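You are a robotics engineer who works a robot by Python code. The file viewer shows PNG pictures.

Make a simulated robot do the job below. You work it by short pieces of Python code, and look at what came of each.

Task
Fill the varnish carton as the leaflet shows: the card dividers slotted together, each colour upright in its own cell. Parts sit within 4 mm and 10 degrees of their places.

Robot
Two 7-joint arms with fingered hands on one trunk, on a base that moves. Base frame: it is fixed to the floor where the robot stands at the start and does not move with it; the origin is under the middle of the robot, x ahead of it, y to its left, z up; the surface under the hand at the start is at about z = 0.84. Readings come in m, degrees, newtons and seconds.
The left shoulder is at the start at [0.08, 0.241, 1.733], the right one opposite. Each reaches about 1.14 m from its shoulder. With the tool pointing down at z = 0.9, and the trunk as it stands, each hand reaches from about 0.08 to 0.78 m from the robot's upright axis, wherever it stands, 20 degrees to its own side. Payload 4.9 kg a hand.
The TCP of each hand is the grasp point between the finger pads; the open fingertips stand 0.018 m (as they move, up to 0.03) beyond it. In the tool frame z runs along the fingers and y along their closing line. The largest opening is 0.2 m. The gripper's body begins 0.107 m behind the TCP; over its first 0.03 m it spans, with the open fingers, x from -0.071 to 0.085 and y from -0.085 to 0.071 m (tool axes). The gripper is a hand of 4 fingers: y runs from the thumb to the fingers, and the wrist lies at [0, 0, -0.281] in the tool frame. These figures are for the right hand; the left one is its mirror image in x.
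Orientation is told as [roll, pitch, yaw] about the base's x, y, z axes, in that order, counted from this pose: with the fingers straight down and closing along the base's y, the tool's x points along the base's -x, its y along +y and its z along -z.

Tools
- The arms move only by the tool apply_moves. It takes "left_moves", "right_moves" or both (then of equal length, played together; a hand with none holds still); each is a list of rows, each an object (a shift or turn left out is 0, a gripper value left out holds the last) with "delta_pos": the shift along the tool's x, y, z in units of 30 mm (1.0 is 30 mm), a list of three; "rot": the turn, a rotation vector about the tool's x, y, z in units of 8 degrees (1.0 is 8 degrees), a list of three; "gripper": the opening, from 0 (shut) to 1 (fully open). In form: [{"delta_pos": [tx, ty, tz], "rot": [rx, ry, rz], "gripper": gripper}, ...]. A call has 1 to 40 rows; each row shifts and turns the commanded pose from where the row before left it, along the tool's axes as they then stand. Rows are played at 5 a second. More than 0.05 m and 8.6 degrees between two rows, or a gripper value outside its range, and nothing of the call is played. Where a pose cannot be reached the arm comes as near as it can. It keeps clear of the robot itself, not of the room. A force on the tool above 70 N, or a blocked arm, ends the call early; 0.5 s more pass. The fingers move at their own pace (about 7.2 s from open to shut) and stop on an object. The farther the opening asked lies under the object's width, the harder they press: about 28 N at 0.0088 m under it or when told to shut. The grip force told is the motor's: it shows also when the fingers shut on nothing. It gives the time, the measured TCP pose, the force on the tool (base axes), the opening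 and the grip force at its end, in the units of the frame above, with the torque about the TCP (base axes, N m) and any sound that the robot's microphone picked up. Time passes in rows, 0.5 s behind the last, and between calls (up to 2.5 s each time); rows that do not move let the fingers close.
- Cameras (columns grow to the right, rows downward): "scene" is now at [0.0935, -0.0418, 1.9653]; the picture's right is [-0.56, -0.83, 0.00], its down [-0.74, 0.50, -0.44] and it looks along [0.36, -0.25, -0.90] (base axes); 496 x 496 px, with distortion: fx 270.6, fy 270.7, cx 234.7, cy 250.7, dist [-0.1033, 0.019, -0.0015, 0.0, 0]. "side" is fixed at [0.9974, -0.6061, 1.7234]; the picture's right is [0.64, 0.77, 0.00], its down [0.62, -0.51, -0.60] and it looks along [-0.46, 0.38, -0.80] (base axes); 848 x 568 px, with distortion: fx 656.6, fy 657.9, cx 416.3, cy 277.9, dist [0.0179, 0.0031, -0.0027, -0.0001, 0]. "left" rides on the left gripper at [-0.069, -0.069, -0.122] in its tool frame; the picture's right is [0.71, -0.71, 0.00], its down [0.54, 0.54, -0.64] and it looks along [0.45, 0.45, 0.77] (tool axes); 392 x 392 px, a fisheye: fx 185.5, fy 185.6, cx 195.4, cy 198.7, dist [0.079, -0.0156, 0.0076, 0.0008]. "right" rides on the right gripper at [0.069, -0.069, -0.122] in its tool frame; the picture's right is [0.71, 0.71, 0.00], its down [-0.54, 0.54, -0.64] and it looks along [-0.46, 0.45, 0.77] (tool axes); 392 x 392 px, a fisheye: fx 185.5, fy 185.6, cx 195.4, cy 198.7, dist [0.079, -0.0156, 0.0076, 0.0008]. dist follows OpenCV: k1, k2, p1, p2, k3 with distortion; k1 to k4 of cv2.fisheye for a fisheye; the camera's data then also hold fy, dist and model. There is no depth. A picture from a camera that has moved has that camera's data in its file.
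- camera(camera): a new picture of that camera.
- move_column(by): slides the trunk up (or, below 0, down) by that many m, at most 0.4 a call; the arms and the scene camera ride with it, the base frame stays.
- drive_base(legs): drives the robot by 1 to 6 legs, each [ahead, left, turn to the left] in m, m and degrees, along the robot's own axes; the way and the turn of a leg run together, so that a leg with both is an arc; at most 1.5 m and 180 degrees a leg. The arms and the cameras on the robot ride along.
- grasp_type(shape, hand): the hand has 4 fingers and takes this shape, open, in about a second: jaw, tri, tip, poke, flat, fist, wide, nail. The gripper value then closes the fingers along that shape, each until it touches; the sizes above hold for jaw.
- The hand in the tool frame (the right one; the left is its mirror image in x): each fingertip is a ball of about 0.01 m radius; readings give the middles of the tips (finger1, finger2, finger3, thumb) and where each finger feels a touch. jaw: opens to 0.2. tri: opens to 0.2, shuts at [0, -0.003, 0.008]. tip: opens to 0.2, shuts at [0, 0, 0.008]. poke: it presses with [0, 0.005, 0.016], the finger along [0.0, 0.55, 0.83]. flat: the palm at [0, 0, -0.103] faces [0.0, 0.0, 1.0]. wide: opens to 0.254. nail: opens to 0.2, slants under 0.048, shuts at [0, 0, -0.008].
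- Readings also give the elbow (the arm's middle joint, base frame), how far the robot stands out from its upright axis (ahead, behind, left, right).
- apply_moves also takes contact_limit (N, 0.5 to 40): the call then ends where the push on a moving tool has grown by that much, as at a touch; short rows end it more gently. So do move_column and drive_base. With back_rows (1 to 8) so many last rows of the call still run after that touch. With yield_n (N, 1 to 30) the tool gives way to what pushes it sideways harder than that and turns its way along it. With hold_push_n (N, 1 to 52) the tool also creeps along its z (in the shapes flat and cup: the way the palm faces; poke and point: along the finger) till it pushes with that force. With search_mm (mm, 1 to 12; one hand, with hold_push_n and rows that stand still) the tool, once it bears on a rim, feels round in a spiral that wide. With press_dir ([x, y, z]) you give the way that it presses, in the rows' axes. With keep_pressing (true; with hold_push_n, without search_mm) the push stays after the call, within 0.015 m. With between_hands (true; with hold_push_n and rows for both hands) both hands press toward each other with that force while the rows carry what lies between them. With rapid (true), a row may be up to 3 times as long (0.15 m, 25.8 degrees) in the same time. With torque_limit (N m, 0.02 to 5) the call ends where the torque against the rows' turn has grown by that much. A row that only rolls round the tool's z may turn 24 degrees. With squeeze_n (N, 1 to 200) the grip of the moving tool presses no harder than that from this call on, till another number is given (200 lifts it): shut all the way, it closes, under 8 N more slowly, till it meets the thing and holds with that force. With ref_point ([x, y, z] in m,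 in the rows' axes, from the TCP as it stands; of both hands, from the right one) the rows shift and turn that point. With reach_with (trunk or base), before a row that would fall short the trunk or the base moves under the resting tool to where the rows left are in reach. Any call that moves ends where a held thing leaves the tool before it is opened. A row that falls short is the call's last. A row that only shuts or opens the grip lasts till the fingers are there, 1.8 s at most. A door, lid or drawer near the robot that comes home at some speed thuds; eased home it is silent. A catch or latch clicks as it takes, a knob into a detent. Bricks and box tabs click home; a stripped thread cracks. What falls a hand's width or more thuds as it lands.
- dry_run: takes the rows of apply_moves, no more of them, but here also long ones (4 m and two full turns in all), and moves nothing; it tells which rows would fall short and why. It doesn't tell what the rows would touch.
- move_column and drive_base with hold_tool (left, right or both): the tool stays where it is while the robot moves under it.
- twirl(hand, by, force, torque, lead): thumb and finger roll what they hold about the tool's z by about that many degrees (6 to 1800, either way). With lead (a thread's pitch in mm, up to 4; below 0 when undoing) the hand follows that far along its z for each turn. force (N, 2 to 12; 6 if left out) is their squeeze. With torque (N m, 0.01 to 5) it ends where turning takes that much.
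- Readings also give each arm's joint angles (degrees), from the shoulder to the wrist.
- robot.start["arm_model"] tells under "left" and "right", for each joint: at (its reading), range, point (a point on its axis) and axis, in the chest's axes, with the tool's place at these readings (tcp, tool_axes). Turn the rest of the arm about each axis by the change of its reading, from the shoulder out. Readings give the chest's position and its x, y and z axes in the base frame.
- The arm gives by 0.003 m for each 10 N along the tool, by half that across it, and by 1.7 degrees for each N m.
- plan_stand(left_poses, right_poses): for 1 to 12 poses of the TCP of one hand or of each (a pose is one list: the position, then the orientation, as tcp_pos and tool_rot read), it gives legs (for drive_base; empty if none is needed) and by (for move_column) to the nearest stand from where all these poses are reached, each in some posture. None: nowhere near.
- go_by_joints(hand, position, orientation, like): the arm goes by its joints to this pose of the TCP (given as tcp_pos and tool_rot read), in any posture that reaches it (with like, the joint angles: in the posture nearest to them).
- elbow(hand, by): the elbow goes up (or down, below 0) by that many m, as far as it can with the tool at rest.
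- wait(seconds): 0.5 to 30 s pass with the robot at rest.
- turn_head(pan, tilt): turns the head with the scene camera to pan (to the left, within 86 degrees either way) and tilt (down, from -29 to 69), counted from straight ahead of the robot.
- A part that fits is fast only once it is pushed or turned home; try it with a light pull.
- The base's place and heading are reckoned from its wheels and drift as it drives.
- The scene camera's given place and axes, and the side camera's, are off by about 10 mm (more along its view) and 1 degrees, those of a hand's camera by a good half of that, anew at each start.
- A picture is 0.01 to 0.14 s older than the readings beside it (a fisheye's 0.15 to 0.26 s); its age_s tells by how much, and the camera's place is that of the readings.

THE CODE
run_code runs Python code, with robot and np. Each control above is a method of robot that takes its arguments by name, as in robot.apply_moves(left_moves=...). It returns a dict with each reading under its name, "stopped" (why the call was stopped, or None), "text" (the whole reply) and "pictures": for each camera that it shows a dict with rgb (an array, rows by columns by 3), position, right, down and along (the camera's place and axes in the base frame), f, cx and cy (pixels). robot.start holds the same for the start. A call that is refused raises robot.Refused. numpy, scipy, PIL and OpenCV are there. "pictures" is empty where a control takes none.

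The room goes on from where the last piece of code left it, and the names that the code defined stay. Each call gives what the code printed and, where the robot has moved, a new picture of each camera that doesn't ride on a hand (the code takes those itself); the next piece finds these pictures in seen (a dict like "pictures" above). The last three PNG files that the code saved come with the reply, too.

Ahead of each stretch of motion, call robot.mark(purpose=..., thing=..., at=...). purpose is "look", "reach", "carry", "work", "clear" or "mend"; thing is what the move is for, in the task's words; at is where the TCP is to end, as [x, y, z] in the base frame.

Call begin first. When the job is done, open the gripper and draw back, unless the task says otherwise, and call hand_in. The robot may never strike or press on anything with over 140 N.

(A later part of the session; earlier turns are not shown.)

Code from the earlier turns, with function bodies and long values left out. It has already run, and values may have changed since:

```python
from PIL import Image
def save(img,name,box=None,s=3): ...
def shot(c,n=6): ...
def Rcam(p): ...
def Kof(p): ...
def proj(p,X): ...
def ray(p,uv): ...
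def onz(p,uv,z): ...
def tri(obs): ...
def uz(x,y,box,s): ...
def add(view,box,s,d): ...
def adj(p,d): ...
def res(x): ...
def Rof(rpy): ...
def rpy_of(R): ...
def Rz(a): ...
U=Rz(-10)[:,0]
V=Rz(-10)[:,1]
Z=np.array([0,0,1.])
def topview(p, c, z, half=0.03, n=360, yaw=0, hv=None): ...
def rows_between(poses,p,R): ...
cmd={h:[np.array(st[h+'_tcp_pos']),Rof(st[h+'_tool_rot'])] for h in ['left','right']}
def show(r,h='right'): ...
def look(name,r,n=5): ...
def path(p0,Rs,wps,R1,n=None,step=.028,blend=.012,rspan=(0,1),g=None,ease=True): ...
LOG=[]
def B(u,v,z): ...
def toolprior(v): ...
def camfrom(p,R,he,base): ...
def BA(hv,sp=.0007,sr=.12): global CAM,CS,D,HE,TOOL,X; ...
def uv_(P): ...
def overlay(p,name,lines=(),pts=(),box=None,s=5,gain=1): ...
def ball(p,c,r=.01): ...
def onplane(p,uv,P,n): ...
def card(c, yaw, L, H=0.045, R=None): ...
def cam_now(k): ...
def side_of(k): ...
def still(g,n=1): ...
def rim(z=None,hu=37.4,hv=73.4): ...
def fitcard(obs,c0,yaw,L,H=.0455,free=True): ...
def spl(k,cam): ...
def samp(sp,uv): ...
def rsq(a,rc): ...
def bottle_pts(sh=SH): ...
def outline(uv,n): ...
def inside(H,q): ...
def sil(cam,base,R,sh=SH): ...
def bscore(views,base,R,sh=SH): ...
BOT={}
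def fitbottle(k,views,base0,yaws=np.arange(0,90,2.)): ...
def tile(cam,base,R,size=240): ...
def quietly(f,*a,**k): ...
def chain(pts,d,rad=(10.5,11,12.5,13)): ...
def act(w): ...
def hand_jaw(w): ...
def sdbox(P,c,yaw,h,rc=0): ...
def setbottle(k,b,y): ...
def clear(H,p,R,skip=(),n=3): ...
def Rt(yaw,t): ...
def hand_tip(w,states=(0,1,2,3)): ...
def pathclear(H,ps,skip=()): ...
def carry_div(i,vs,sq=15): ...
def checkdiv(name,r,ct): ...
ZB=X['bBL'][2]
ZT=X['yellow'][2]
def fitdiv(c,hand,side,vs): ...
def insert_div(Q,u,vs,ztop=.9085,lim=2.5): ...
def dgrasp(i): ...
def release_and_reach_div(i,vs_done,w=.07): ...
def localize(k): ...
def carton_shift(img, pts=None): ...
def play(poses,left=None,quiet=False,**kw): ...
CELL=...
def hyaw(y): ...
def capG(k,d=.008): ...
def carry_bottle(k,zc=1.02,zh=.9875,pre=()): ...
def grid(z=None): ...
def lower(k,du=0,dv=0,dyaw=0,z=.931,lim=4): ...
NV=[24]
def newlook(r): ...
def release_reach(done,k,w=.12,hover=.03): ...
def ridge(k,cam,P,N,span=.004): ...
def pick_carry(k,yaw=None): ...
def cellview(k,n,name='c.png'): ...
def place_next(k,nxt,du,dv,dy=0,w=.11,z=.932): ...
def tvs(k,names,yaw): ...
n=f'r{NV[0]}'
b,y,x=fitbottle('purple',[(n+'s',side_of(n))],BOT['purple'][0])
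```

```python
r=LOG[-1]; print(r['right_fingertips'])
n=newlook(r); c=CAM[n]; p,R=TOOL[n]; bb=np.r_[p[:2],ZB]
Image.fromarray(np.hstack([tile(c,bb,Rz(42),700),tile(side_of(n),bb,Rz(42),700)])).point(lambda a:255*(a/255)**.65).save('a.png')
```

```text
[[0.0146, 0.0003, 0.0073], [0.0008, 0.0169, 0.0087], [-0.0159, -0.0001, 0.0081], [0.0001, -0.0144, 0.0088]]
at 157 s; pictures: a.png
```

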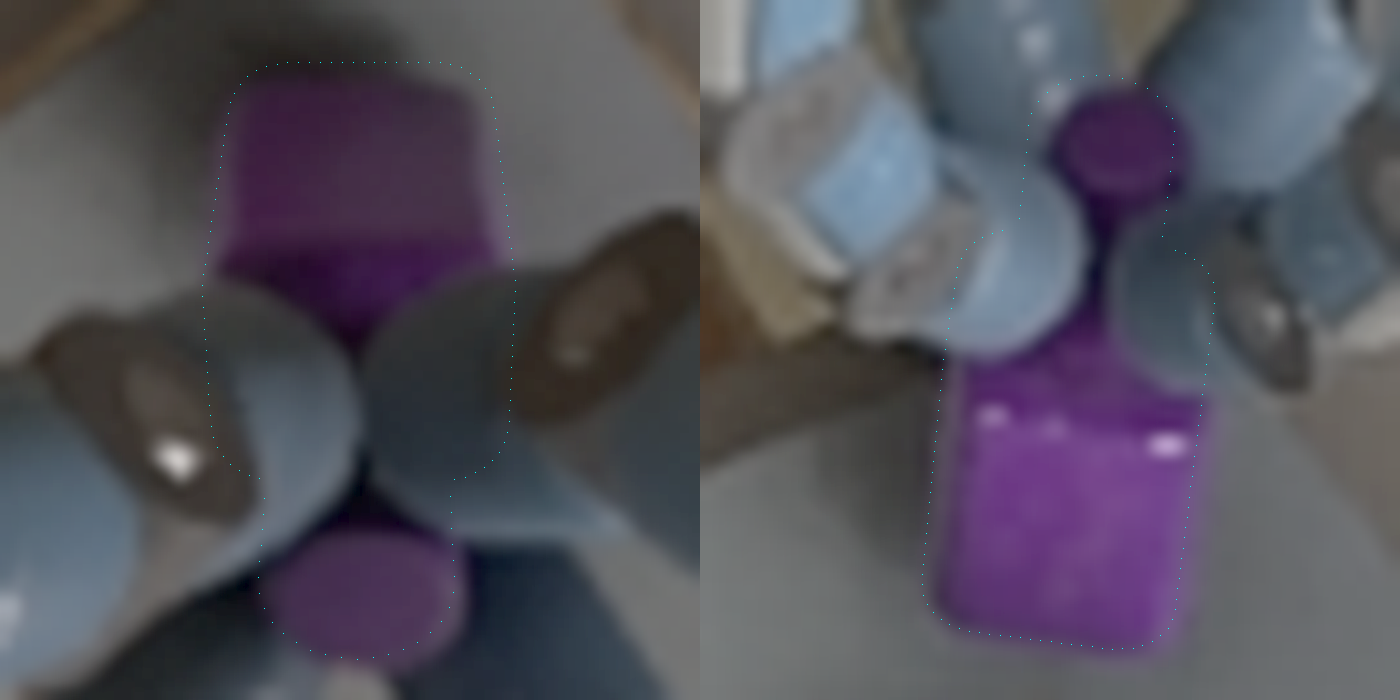

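```python
def carry_check(k):
    r=play(carry_bottle(k)); print(r['right_fingertips'])
    n=newlook(r); c=CAM[n]; p,R=TOOL[n]; cs=side_of(n); bb=p-Z*.0735
    b,y,x=fitbottle(k,[(n,c),(n+'s',cs)],bb,np.array([-10.]))
    print(n,'tcp',uv_(p),'bottle',uv_(b),round(y,1),'cell',CELL[k],'carton',carton_shift(cs['rgb']).round(2))
    overlay(c,'a.png',grid(),[],(90,100,300,230),6,1.4)
    bb=B(*CELL[k],bb[2])
    Image.fromarray(np.hstack([tile(c,bb,Rz(-10),700),tile(cs,bb,Rz(-10),700)])).save('b.png'); cellview(k,n)
    return r
r=carry_check('purple')
```

```text
16 [(9.1, 'yellow cap'), (9.1, 'yellow cap'), (11.2, 'yellow cap'), (26.4, 'yellow cap')]
160.0 stop: None | pos [0.5008, -0.298, 0.989] rot [0.0, 0.1, -55.2] F [-0.2, 0.6, -1.3] M [0.0, 0.0, 0.03] open 0.0068 grip 9.9
   meas-cmd mm [0.1 0.4 0. ] cmd rot [  0.   0. -55.]
[[0.0159, -0.0006, 0.009], [0.0008, 0.0169, 0.0087], [-0.0149, -0.0007, 0.0083], [0.0001, -0.014, 0.0086]]
r42 tcp [-18.2  17.8 989.2] bottle [-16.6  16.9 915.7] -6.5 cell (-18.2, 18.2) carton [-0.63  0.11  0.1 ]
at 160 s; pictures: scene, side, a.png, b.png, c.png
```

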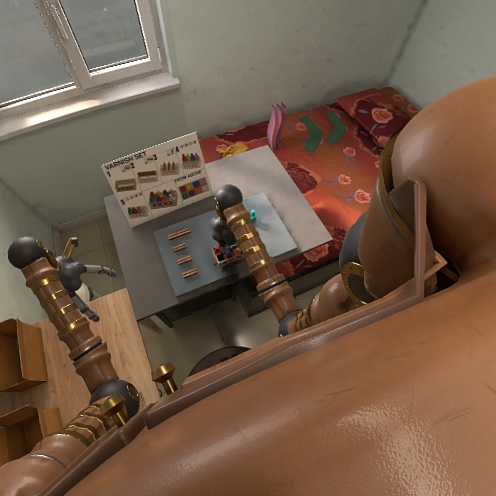

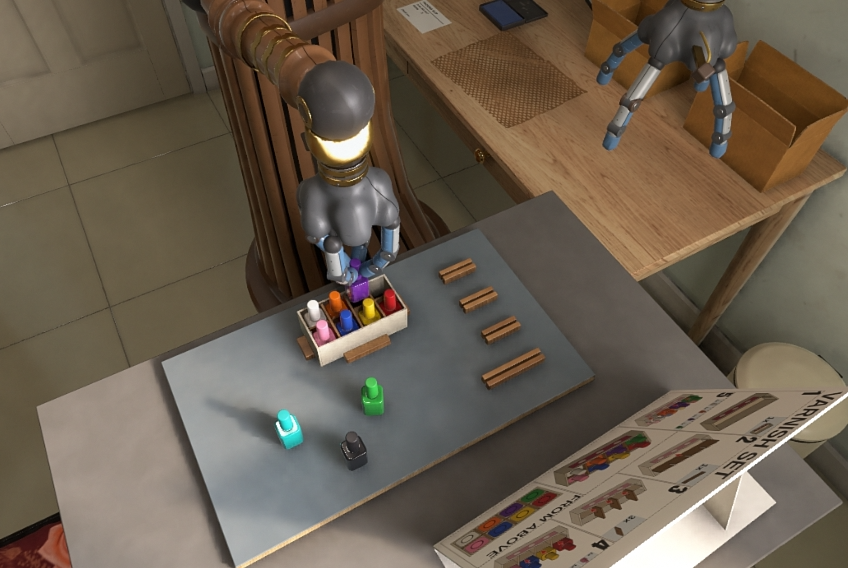

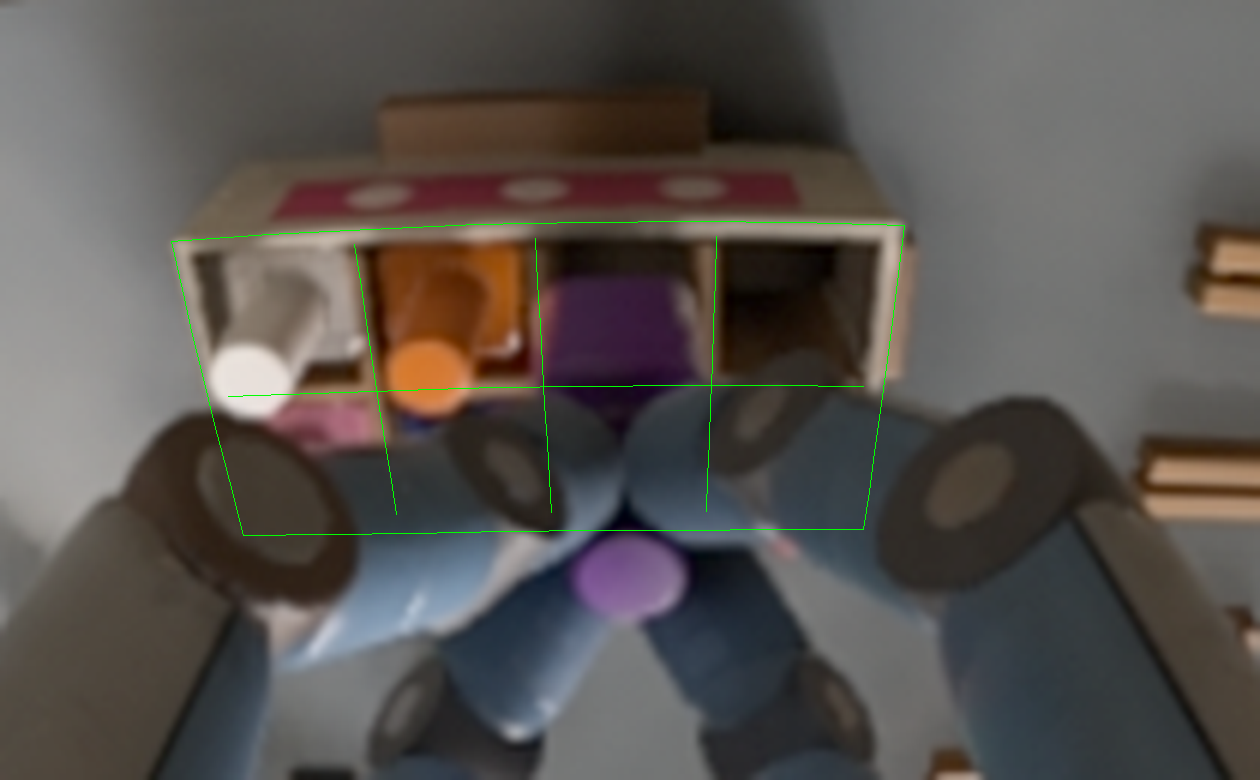

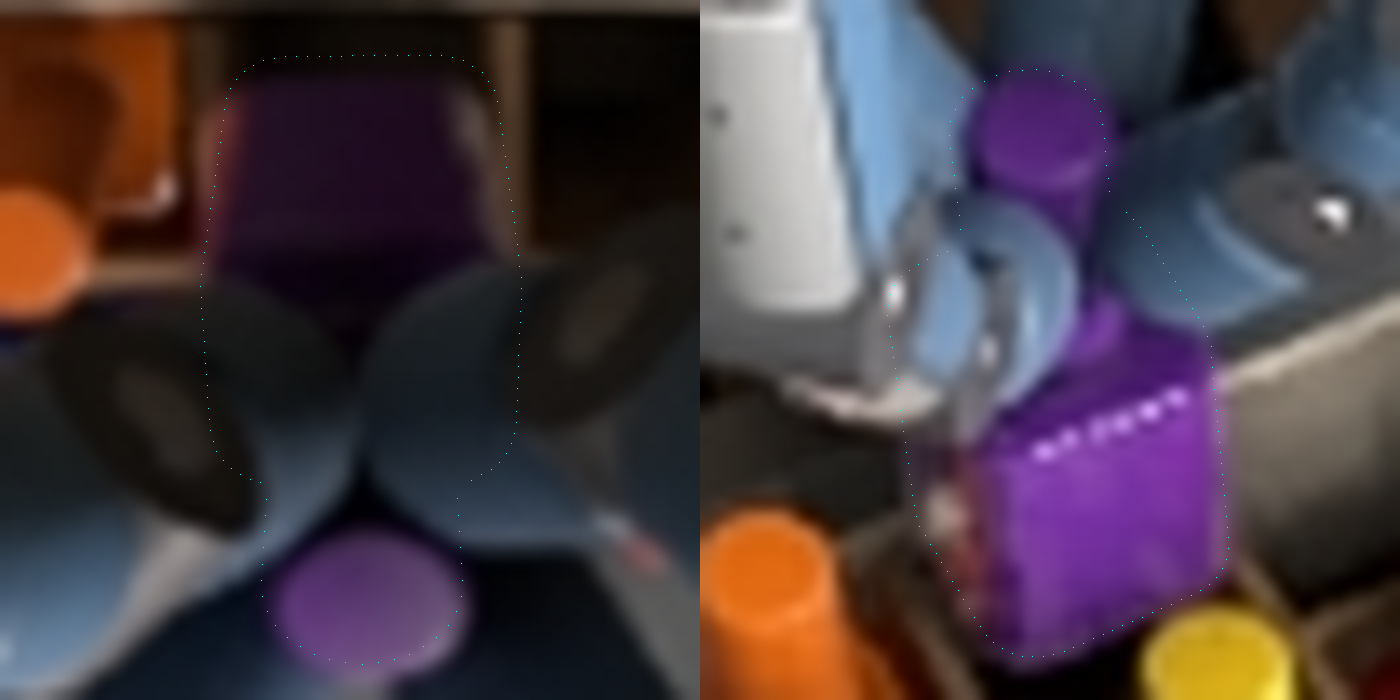

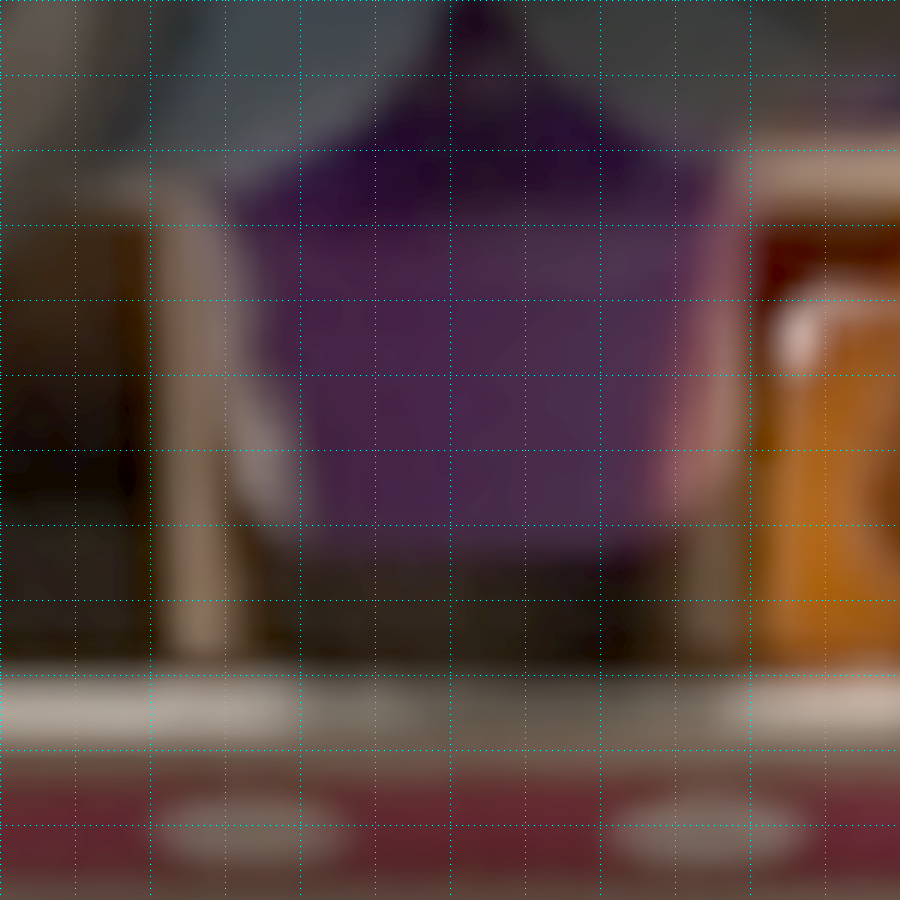

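```python
r=place_next('purple','green',-1.4,.8,-1,w=.1,z=.9338)
```

```text
163.1 stop: None | pos [0.5005, -0.2954, 0.936] rot [-0.1, 0.0, -56.0] F [0.1, 0.0, -1.2] M [-0.01, 0.01, -0.03] open 0.0081 grip 10.0
   meas-cmd mm [1.  1.9 2.2] cmd rot [  0.   0. -56.]
[[0.0159, -0.0006, 0.009], [0.0001, 0.0167, 0.0084], [-0.0149, -0.0007, 0.0083], [0.0005, -0.0133, 0.0077]]
tcp [-19.8  20.1 934.9] cmd [-19.6  19.  933.8]
release clearance [(2.3, 'red cap'), (3.0, 'blue cap'), (5.9, 'orange cap')]
0.0202 [[0.0209, 0.0003, 0.0091], [0.0, 0.0217, 0.0092], [-0.0196, -0.0001, 0.0087], [0.0007, -0.0194, 0.008]] None
12 [(14.2, 'purple cap'), (18.5, 'green cap'), (18.5, 'green cap')]
167.3 stop: None | pos [0.6407, -0.3774, 0.9596] rot [-0.1, -0.1, -79.8] F [0.1, 0.3, 0.0] M [-0.03, 0.01, 0.03] open 0.0315 grip 0.1
   meas-cmd mm [ 0.1 -0.9 -0.3] cmd rot [  0.    0.  -79.7]
[[0.0257, -0.0004, 0.008], [0.0001, 0.0256, 0.0074], [-0.0251, 0.0005, 0.008], [0.0003, -0.0246, 0.0088]]
tcp [133.1 -35.8 960. ]
r44 green [131.8 -34.7 855.6] 54.03157281422784 [-1.25 -0.07 -2.66] carton [-1.84 -0.33  0.39]
at 167 s; pictures: scene, side, a.png, b.png
```

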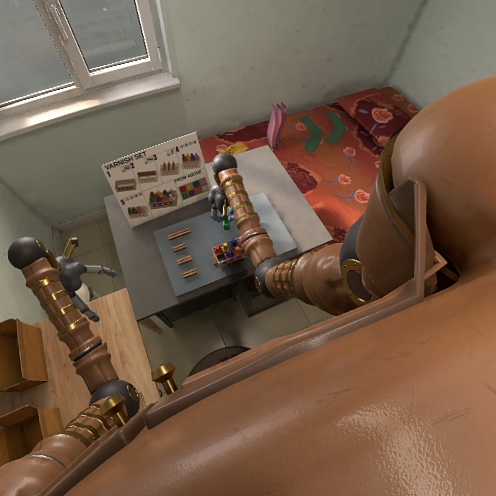

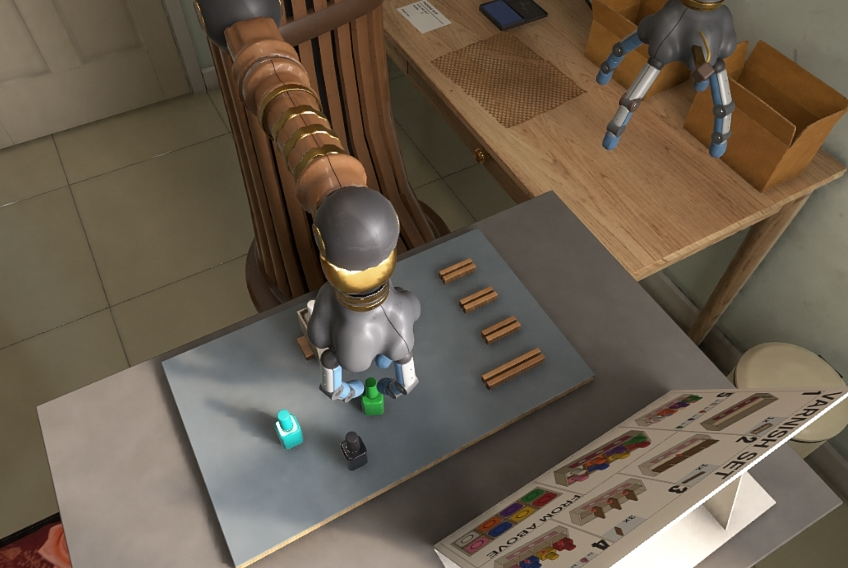

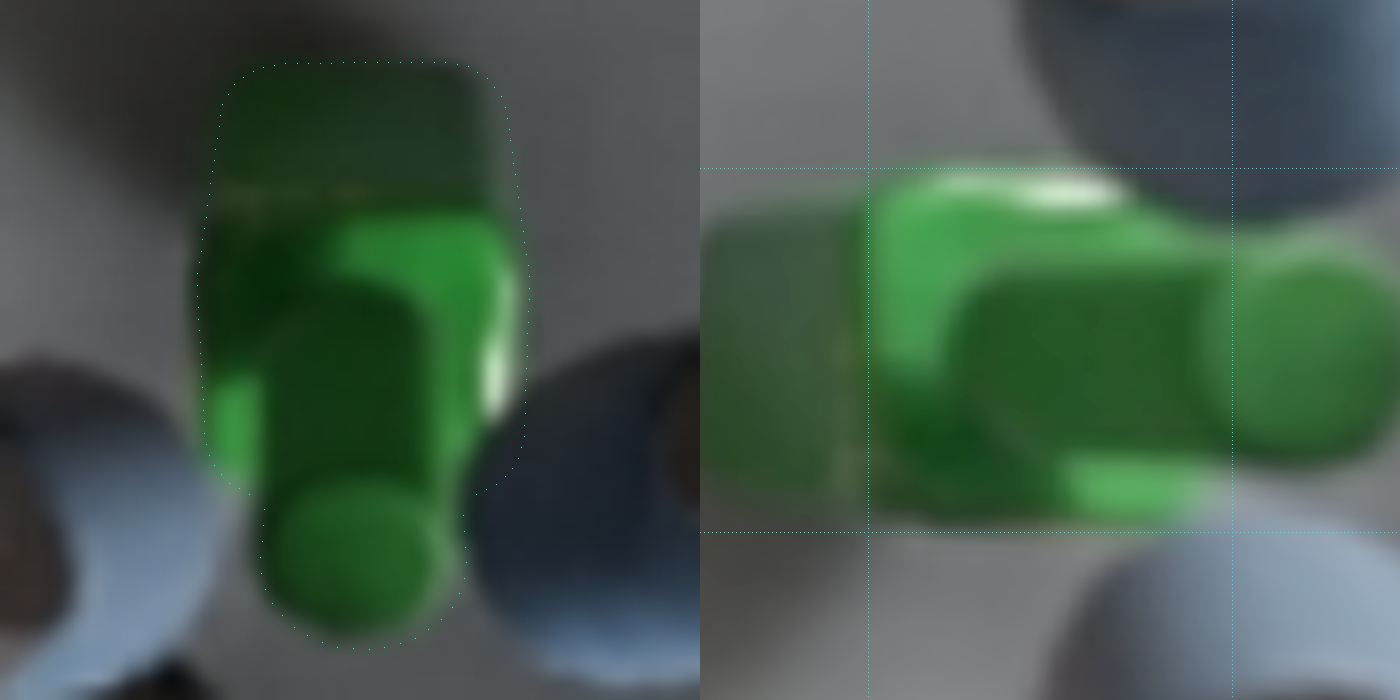

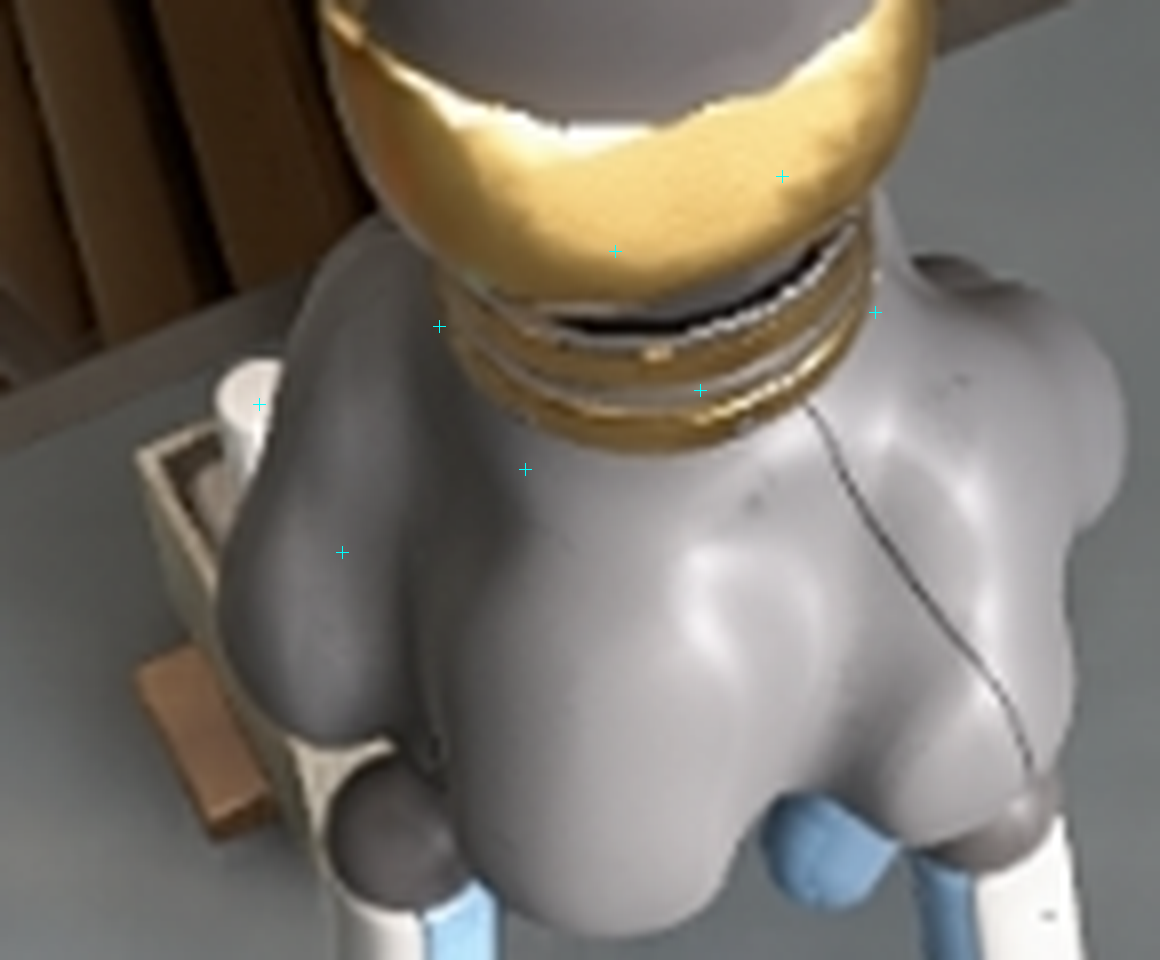

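```python
k='green'; BOT[k]=(BOT[k][0],55.)
CELL['green']=(-18.6,53.7)
G=capG(k)-U*.0007+V*.0004; Rg=Rof([0,0,hyaw(BOT[k][1])])
robot.mark(purpose='reach',thing='green varnish bottle',at=G.tolist())
ps=path(*cmd['right'],[G],Rg,n=4); ps+=[ps[-1],(G,Rg,0.)]
r=play(ps,squeeze_n=10); t=r.get('right_touch'); print(t)
assert t and all(a is not None and np.hypot(a[0],a[1])>.005 for a in t)
r=carry_check('green')
```

```text
170.0 stop: None | pos [0.6402, -0.3752, 0.9299] rot [-0.1, -0.2, -79.8] F [0.4, -0.4, 0.5] M [0.01, -0.01, 0.0] open 0.008 grip 6.8
   meas-cmd mm [0.3 0.8 0. ] cmd rot [  0.   0. -80.]
[[0.0077, 0.0004, 0.0079], [0.001, 0.0083, 0.0089], [-0.0086, 0.0, 0.0095], [-0.0004, -0.0082, 0.0092]]
13 [(8.9, 'purple cap'), (8.9, 'purple cap'), (13.8, 'purple cap'), (20.3, 'red cap')]
173.3 stop: None | pos [0.5056, -0.2617, 0.9891] rot [-0.1, -0.1, -54.8] F [-0.3, -0.2, -0.1] M [0.0, -0.04, -0.03] open 0.0088 grip 7.2
   meas-cmd mm [-0.9  1.6  0.1] cmd rot [  0.   0. -55.]
[[0.0162, -0.0002, 0.0081], [0.0002, 0.0165, 0.0092], [-0.0141, 0.0, 0.0094], [0.0004, -0.0148, 0.0091]]
r45 tcp [-19.6  54.4 988.4] bottle [-18.5  54.2 914.9] -11.5 cell (-18.6, 53.7) carton [-0.68 -0.01  0.29]
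at 173 s; pictures: scene, side, a.png, b.png, c.png
```

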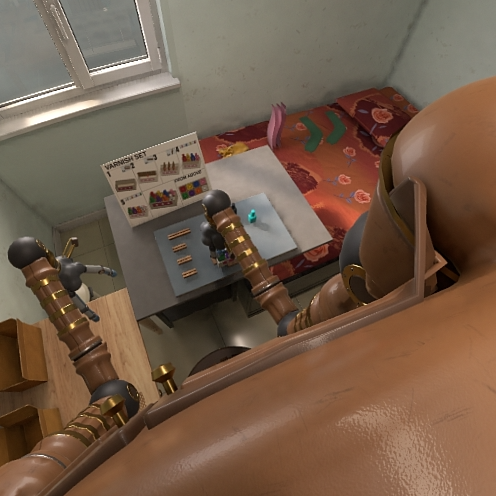

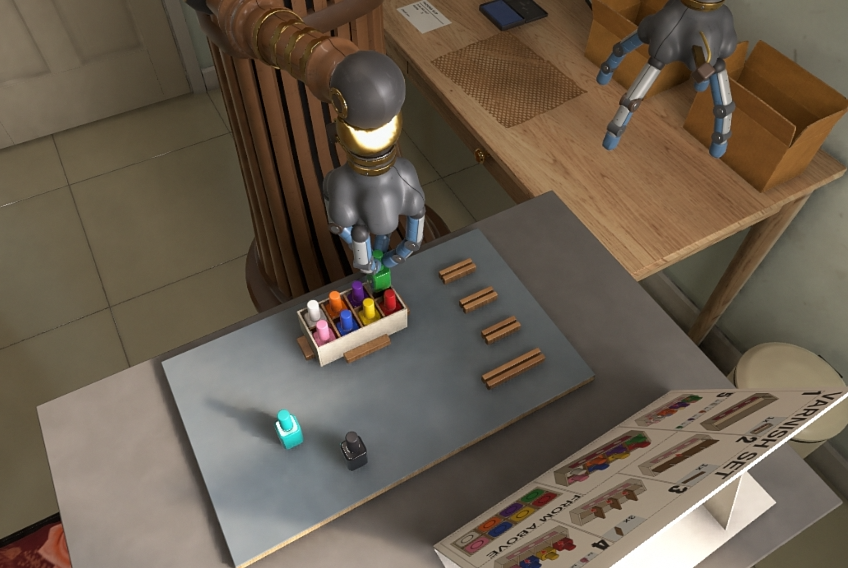

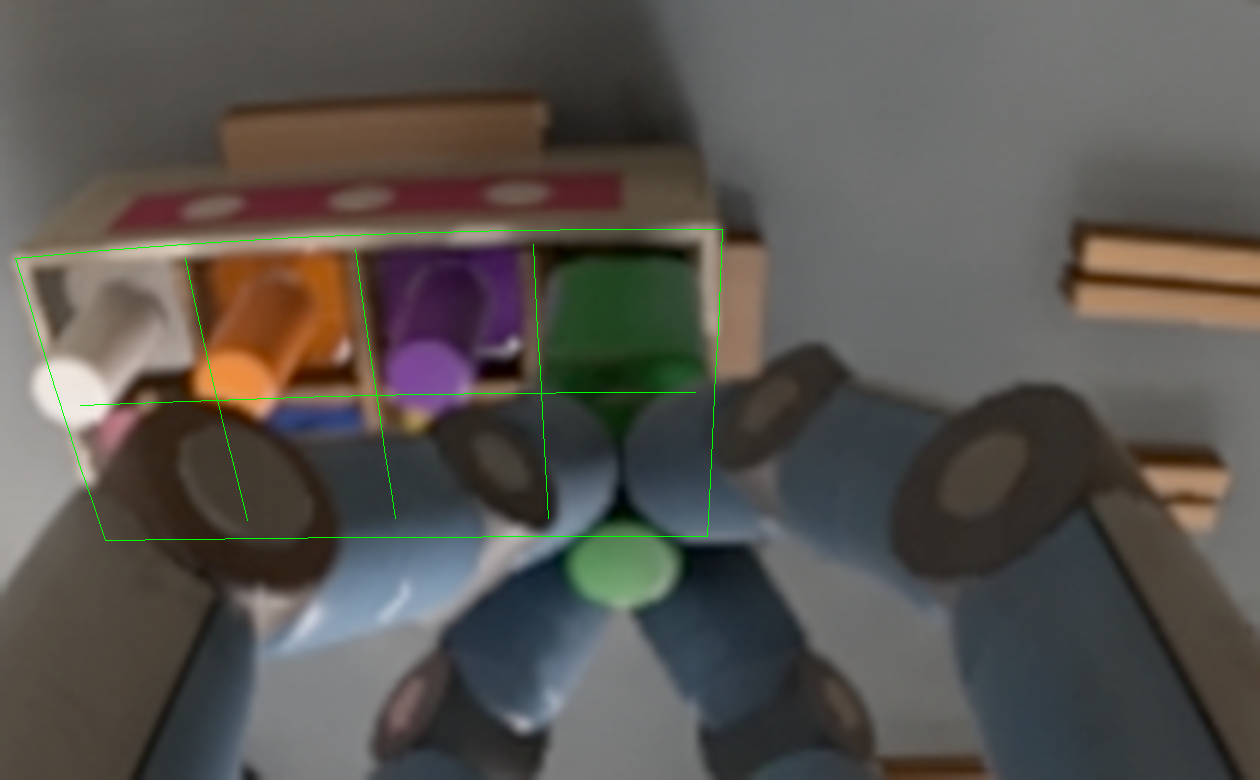

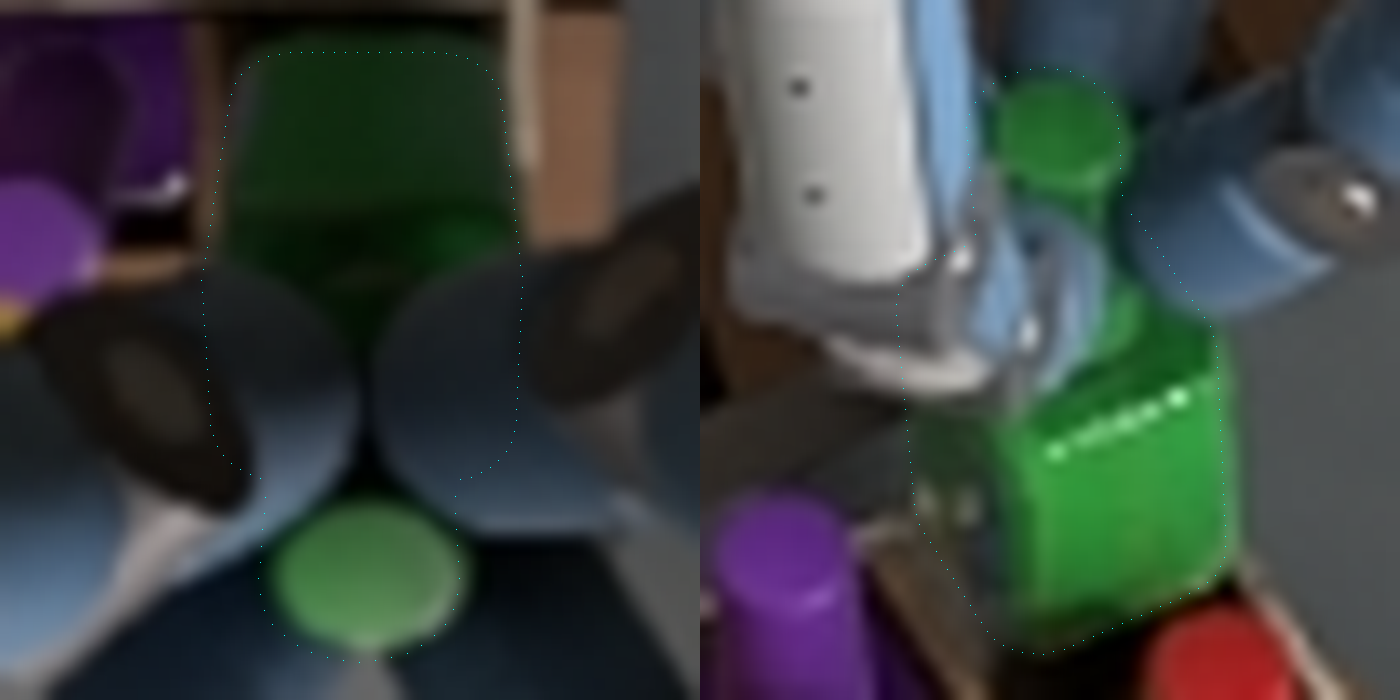

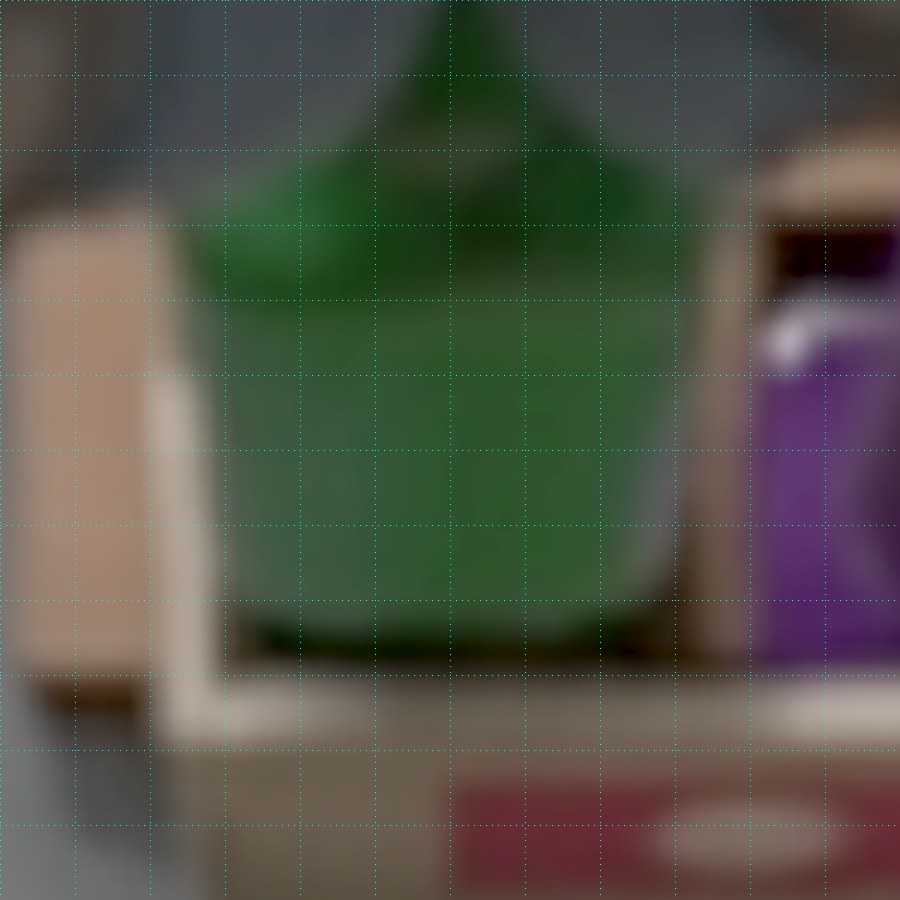

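```python
print(cmd['right'], uv_(cmd['right'][0]), CELL)
```

```text
[array([ 0.50651112, -0.2633291 ,  0.989     ]), array([[-0.57357644,  0.81915204,  0.        ],
       [ 0.81915204,  0.57357644,  0.        ],
       [ 0.        ,  0.        , -1.        ]])] [-18.6  53.7 989. ] {'pink': (18, -53.6), 'blue': (17.7, -17.3), 'yellow': (17.5, 18.0), 'red': (17.5, 54.0), 'white': (-18.4, -53.6), 'orange': (-18.4, -17.7), 'purple': (-18.2, 18.2), 'green': (-18.6, 53.7)}
at 173 s; pictures: none, as the robot has not moved
```

```python
r=place_next('green',None,.7,-.4,0,w=.1,z=.932)
n=max(CAM) if isinstance(CAM,dict) else len(CAM)-1
print(n)
overlay(CAM[n],'a.png',grid(),[],(60,40,330,300),4,1.4)
overlay(side_of(n),'b.png',[],[],(260,225,445,385),6,1.2)
```

```text
176.9 stop: stopped in row 14 (right hand): the force on the tool changed by as much as was asked; the commanded pose now lies on the row's line, as far along as the tool got | pos [0.5061, -0.2618, 0.9346] rot [-0.1, -0.1, -54.8] F [0.2, 0.6, -0.9] M [-0.01, 0.02, 0.0] open 0.0103 grip 8.7
   meas-cmd mm [-1.  2. -0.] cmd rot [  0.   0. -55.]
[[0.016, -0.0004, 0.0074], [-0.0002, 0.0146, 0.008], [-0.0141, 0.0, 0.0094], [0.0001, -0.0151, 0.0082]]
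side
Traceback (most recent call last):
  File "code68", line 5, in <module>
    overlay(side_of(n),'b.png',[],[],(260,225,445,385),6,1.2)
            ~~~~~~~^^^
  File "code14", line 15, in side_of
    cs=dict(CS); cs['rgb']=VIEWS[k]['side']['rgb']; return cs
                           ~~~~~^^^
KeyError: 'side'
at 177 s; pictures: scene, side, b.png, a.png
```

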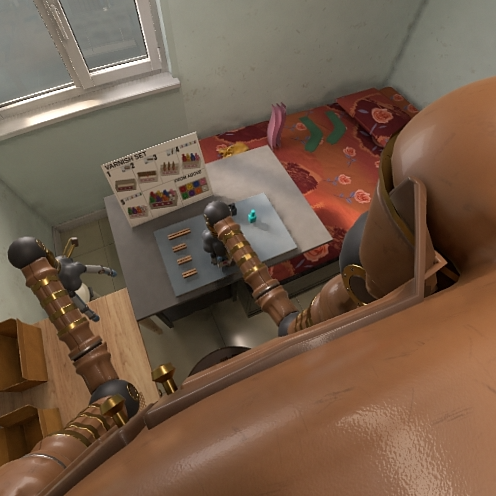

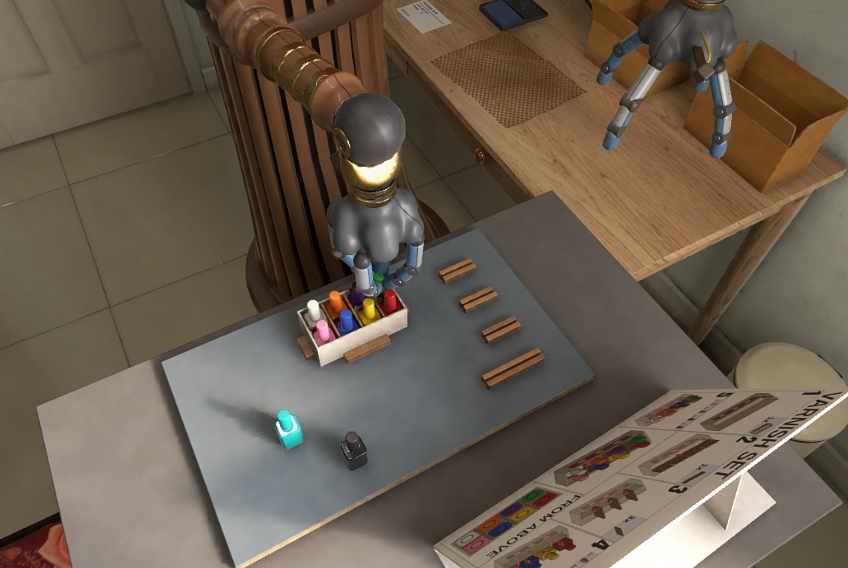

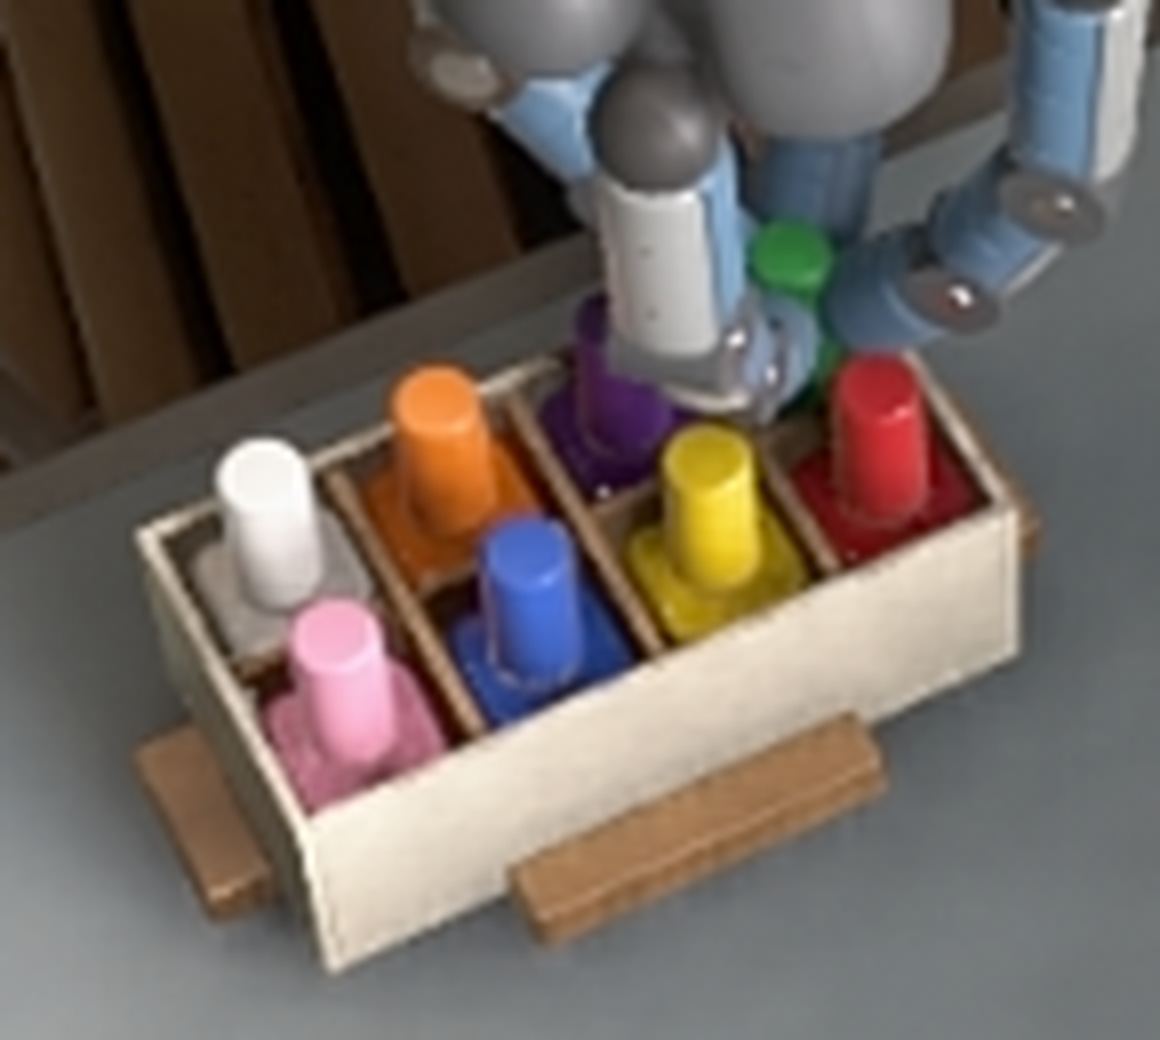

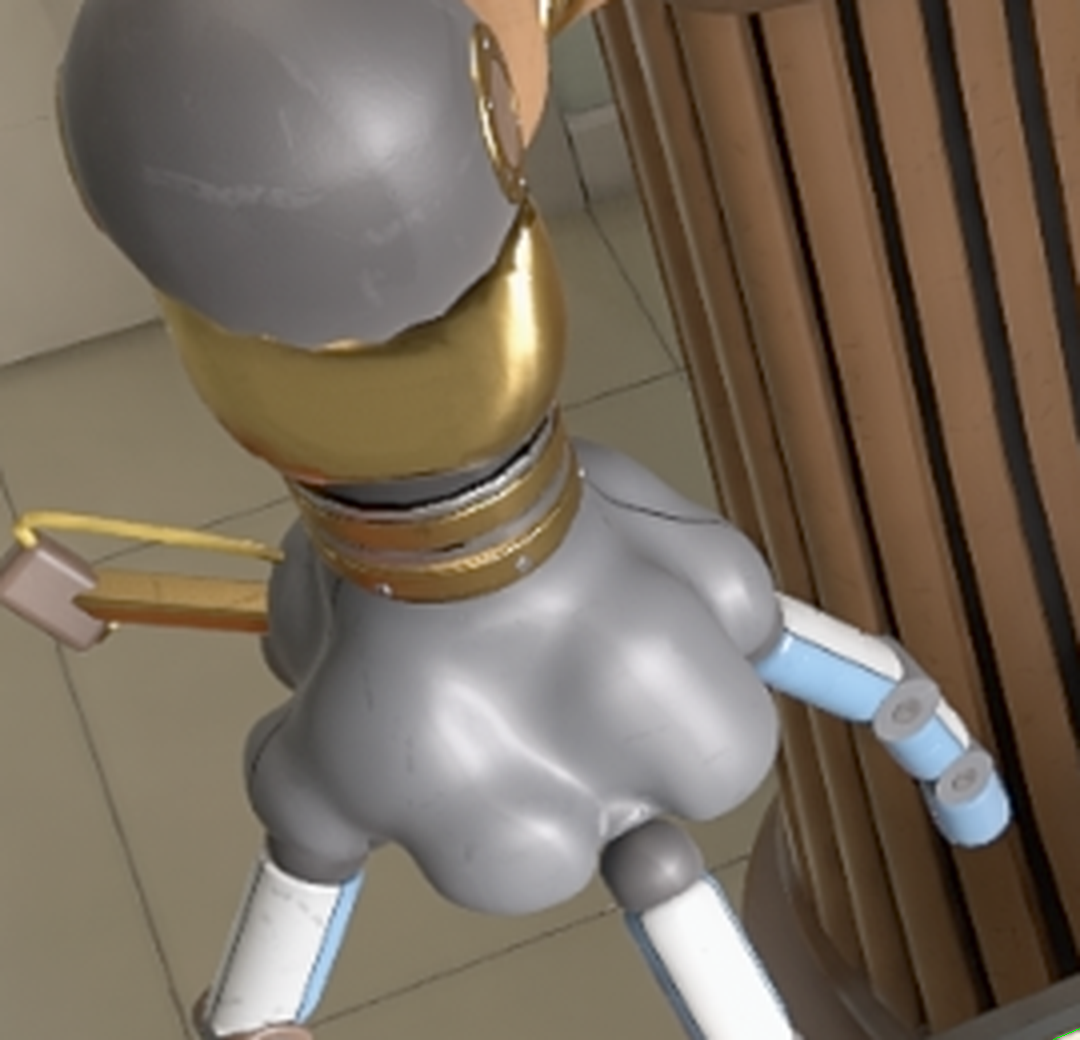

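```python
n=newlook(r); print(n)
overlay(CAM[n],'a.png',grid(),[],(60,40,330,300),4,1.4)
overlay(side_of(n),'b.png',[],[B(*CELL[q],ZT+.003) for q in CELL],(280,245,425,375),8,1.2)
print(r['text'])
```

```text
r47
clock: 176.9
left_tcp_pos: [0.5988, 0.2221, 1.0592]
left_tool_rot: [-0.5, -0.2, -0.1]
left_ft_force: [0.4, -0.3, -0.2]
left_moment: [-0.01, 0.02, 0.02]
left_opening: 0.1998
left_finger_force: 0.1
left_shape: jaw
left_fingertips: [[-0.1103, 0.0001, 0.0078], [-0.0003, 0.1102, 0.0079], [0.1096, -0.0002, 0.0083], [-0.0002, -0.1097, 0.0078]]
left_joint angles: [-23.3, 10.3, 24.4, 101.9, -4.1, -110.9, 87.6]
left_elbow: [0.1917, 0.2094, 1.2327]
right_tcp_pos: [0.5061, -0.2618, 0.9346]
right_tool_rot: [-0.1, -0.1, -54.8]
right_ft_force: [0.2, 0.6, -0.9]
right_moment: [-0.01, 0.02, 0.0]
right_opening: 0.0103
right_finger_force: 8.7
right_shape: jaw
right_fingertips: [[0.016, -0.0004, 0.0074], [-0.0002, 0.0146, 0.008], [-0.0141, 0.0, 0.0094], [0.0001, -0.0151, 0.0082]]
right_touch: [[0.0082, 0.0003, 0.0081], [0.0001, 0.0087, 0.0091], [-0.0081, 0.0002, 0.0088], [0.0002, -0.0077, 0.0082]]
right_joint angles: [4.2, -4.2, -1.3, 100.3, -0.3, -95.9, -38.1]
right_elbow: [0.0898, -0.2433, 1.2112]
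right joints allow a turn about the tool's z of: [210.0, -130.0]
trunk travel left (down, up): [-0.681, 0.159]
robot x, y, heading: [0.0023, 0.0042, -0.1]
stands out: [0.72, 0.3, 0.343, 0.333]
chest position: [0.0053, -0.0011, 1.6633]
chest axes: [[1.0, 0.0, -0.0031], [0.0, 1.0, 0.0003], [0.0031, -0.0003, 1.0]]
head pan, tilt: [-34.2, 63.8]
stopped in row 14 (right hand): the force on the tool changed by as much as was asked; the commanded pose now lies on the row's line, as far along as the tool got
at 177 s; pictures: a.png, b.png
```

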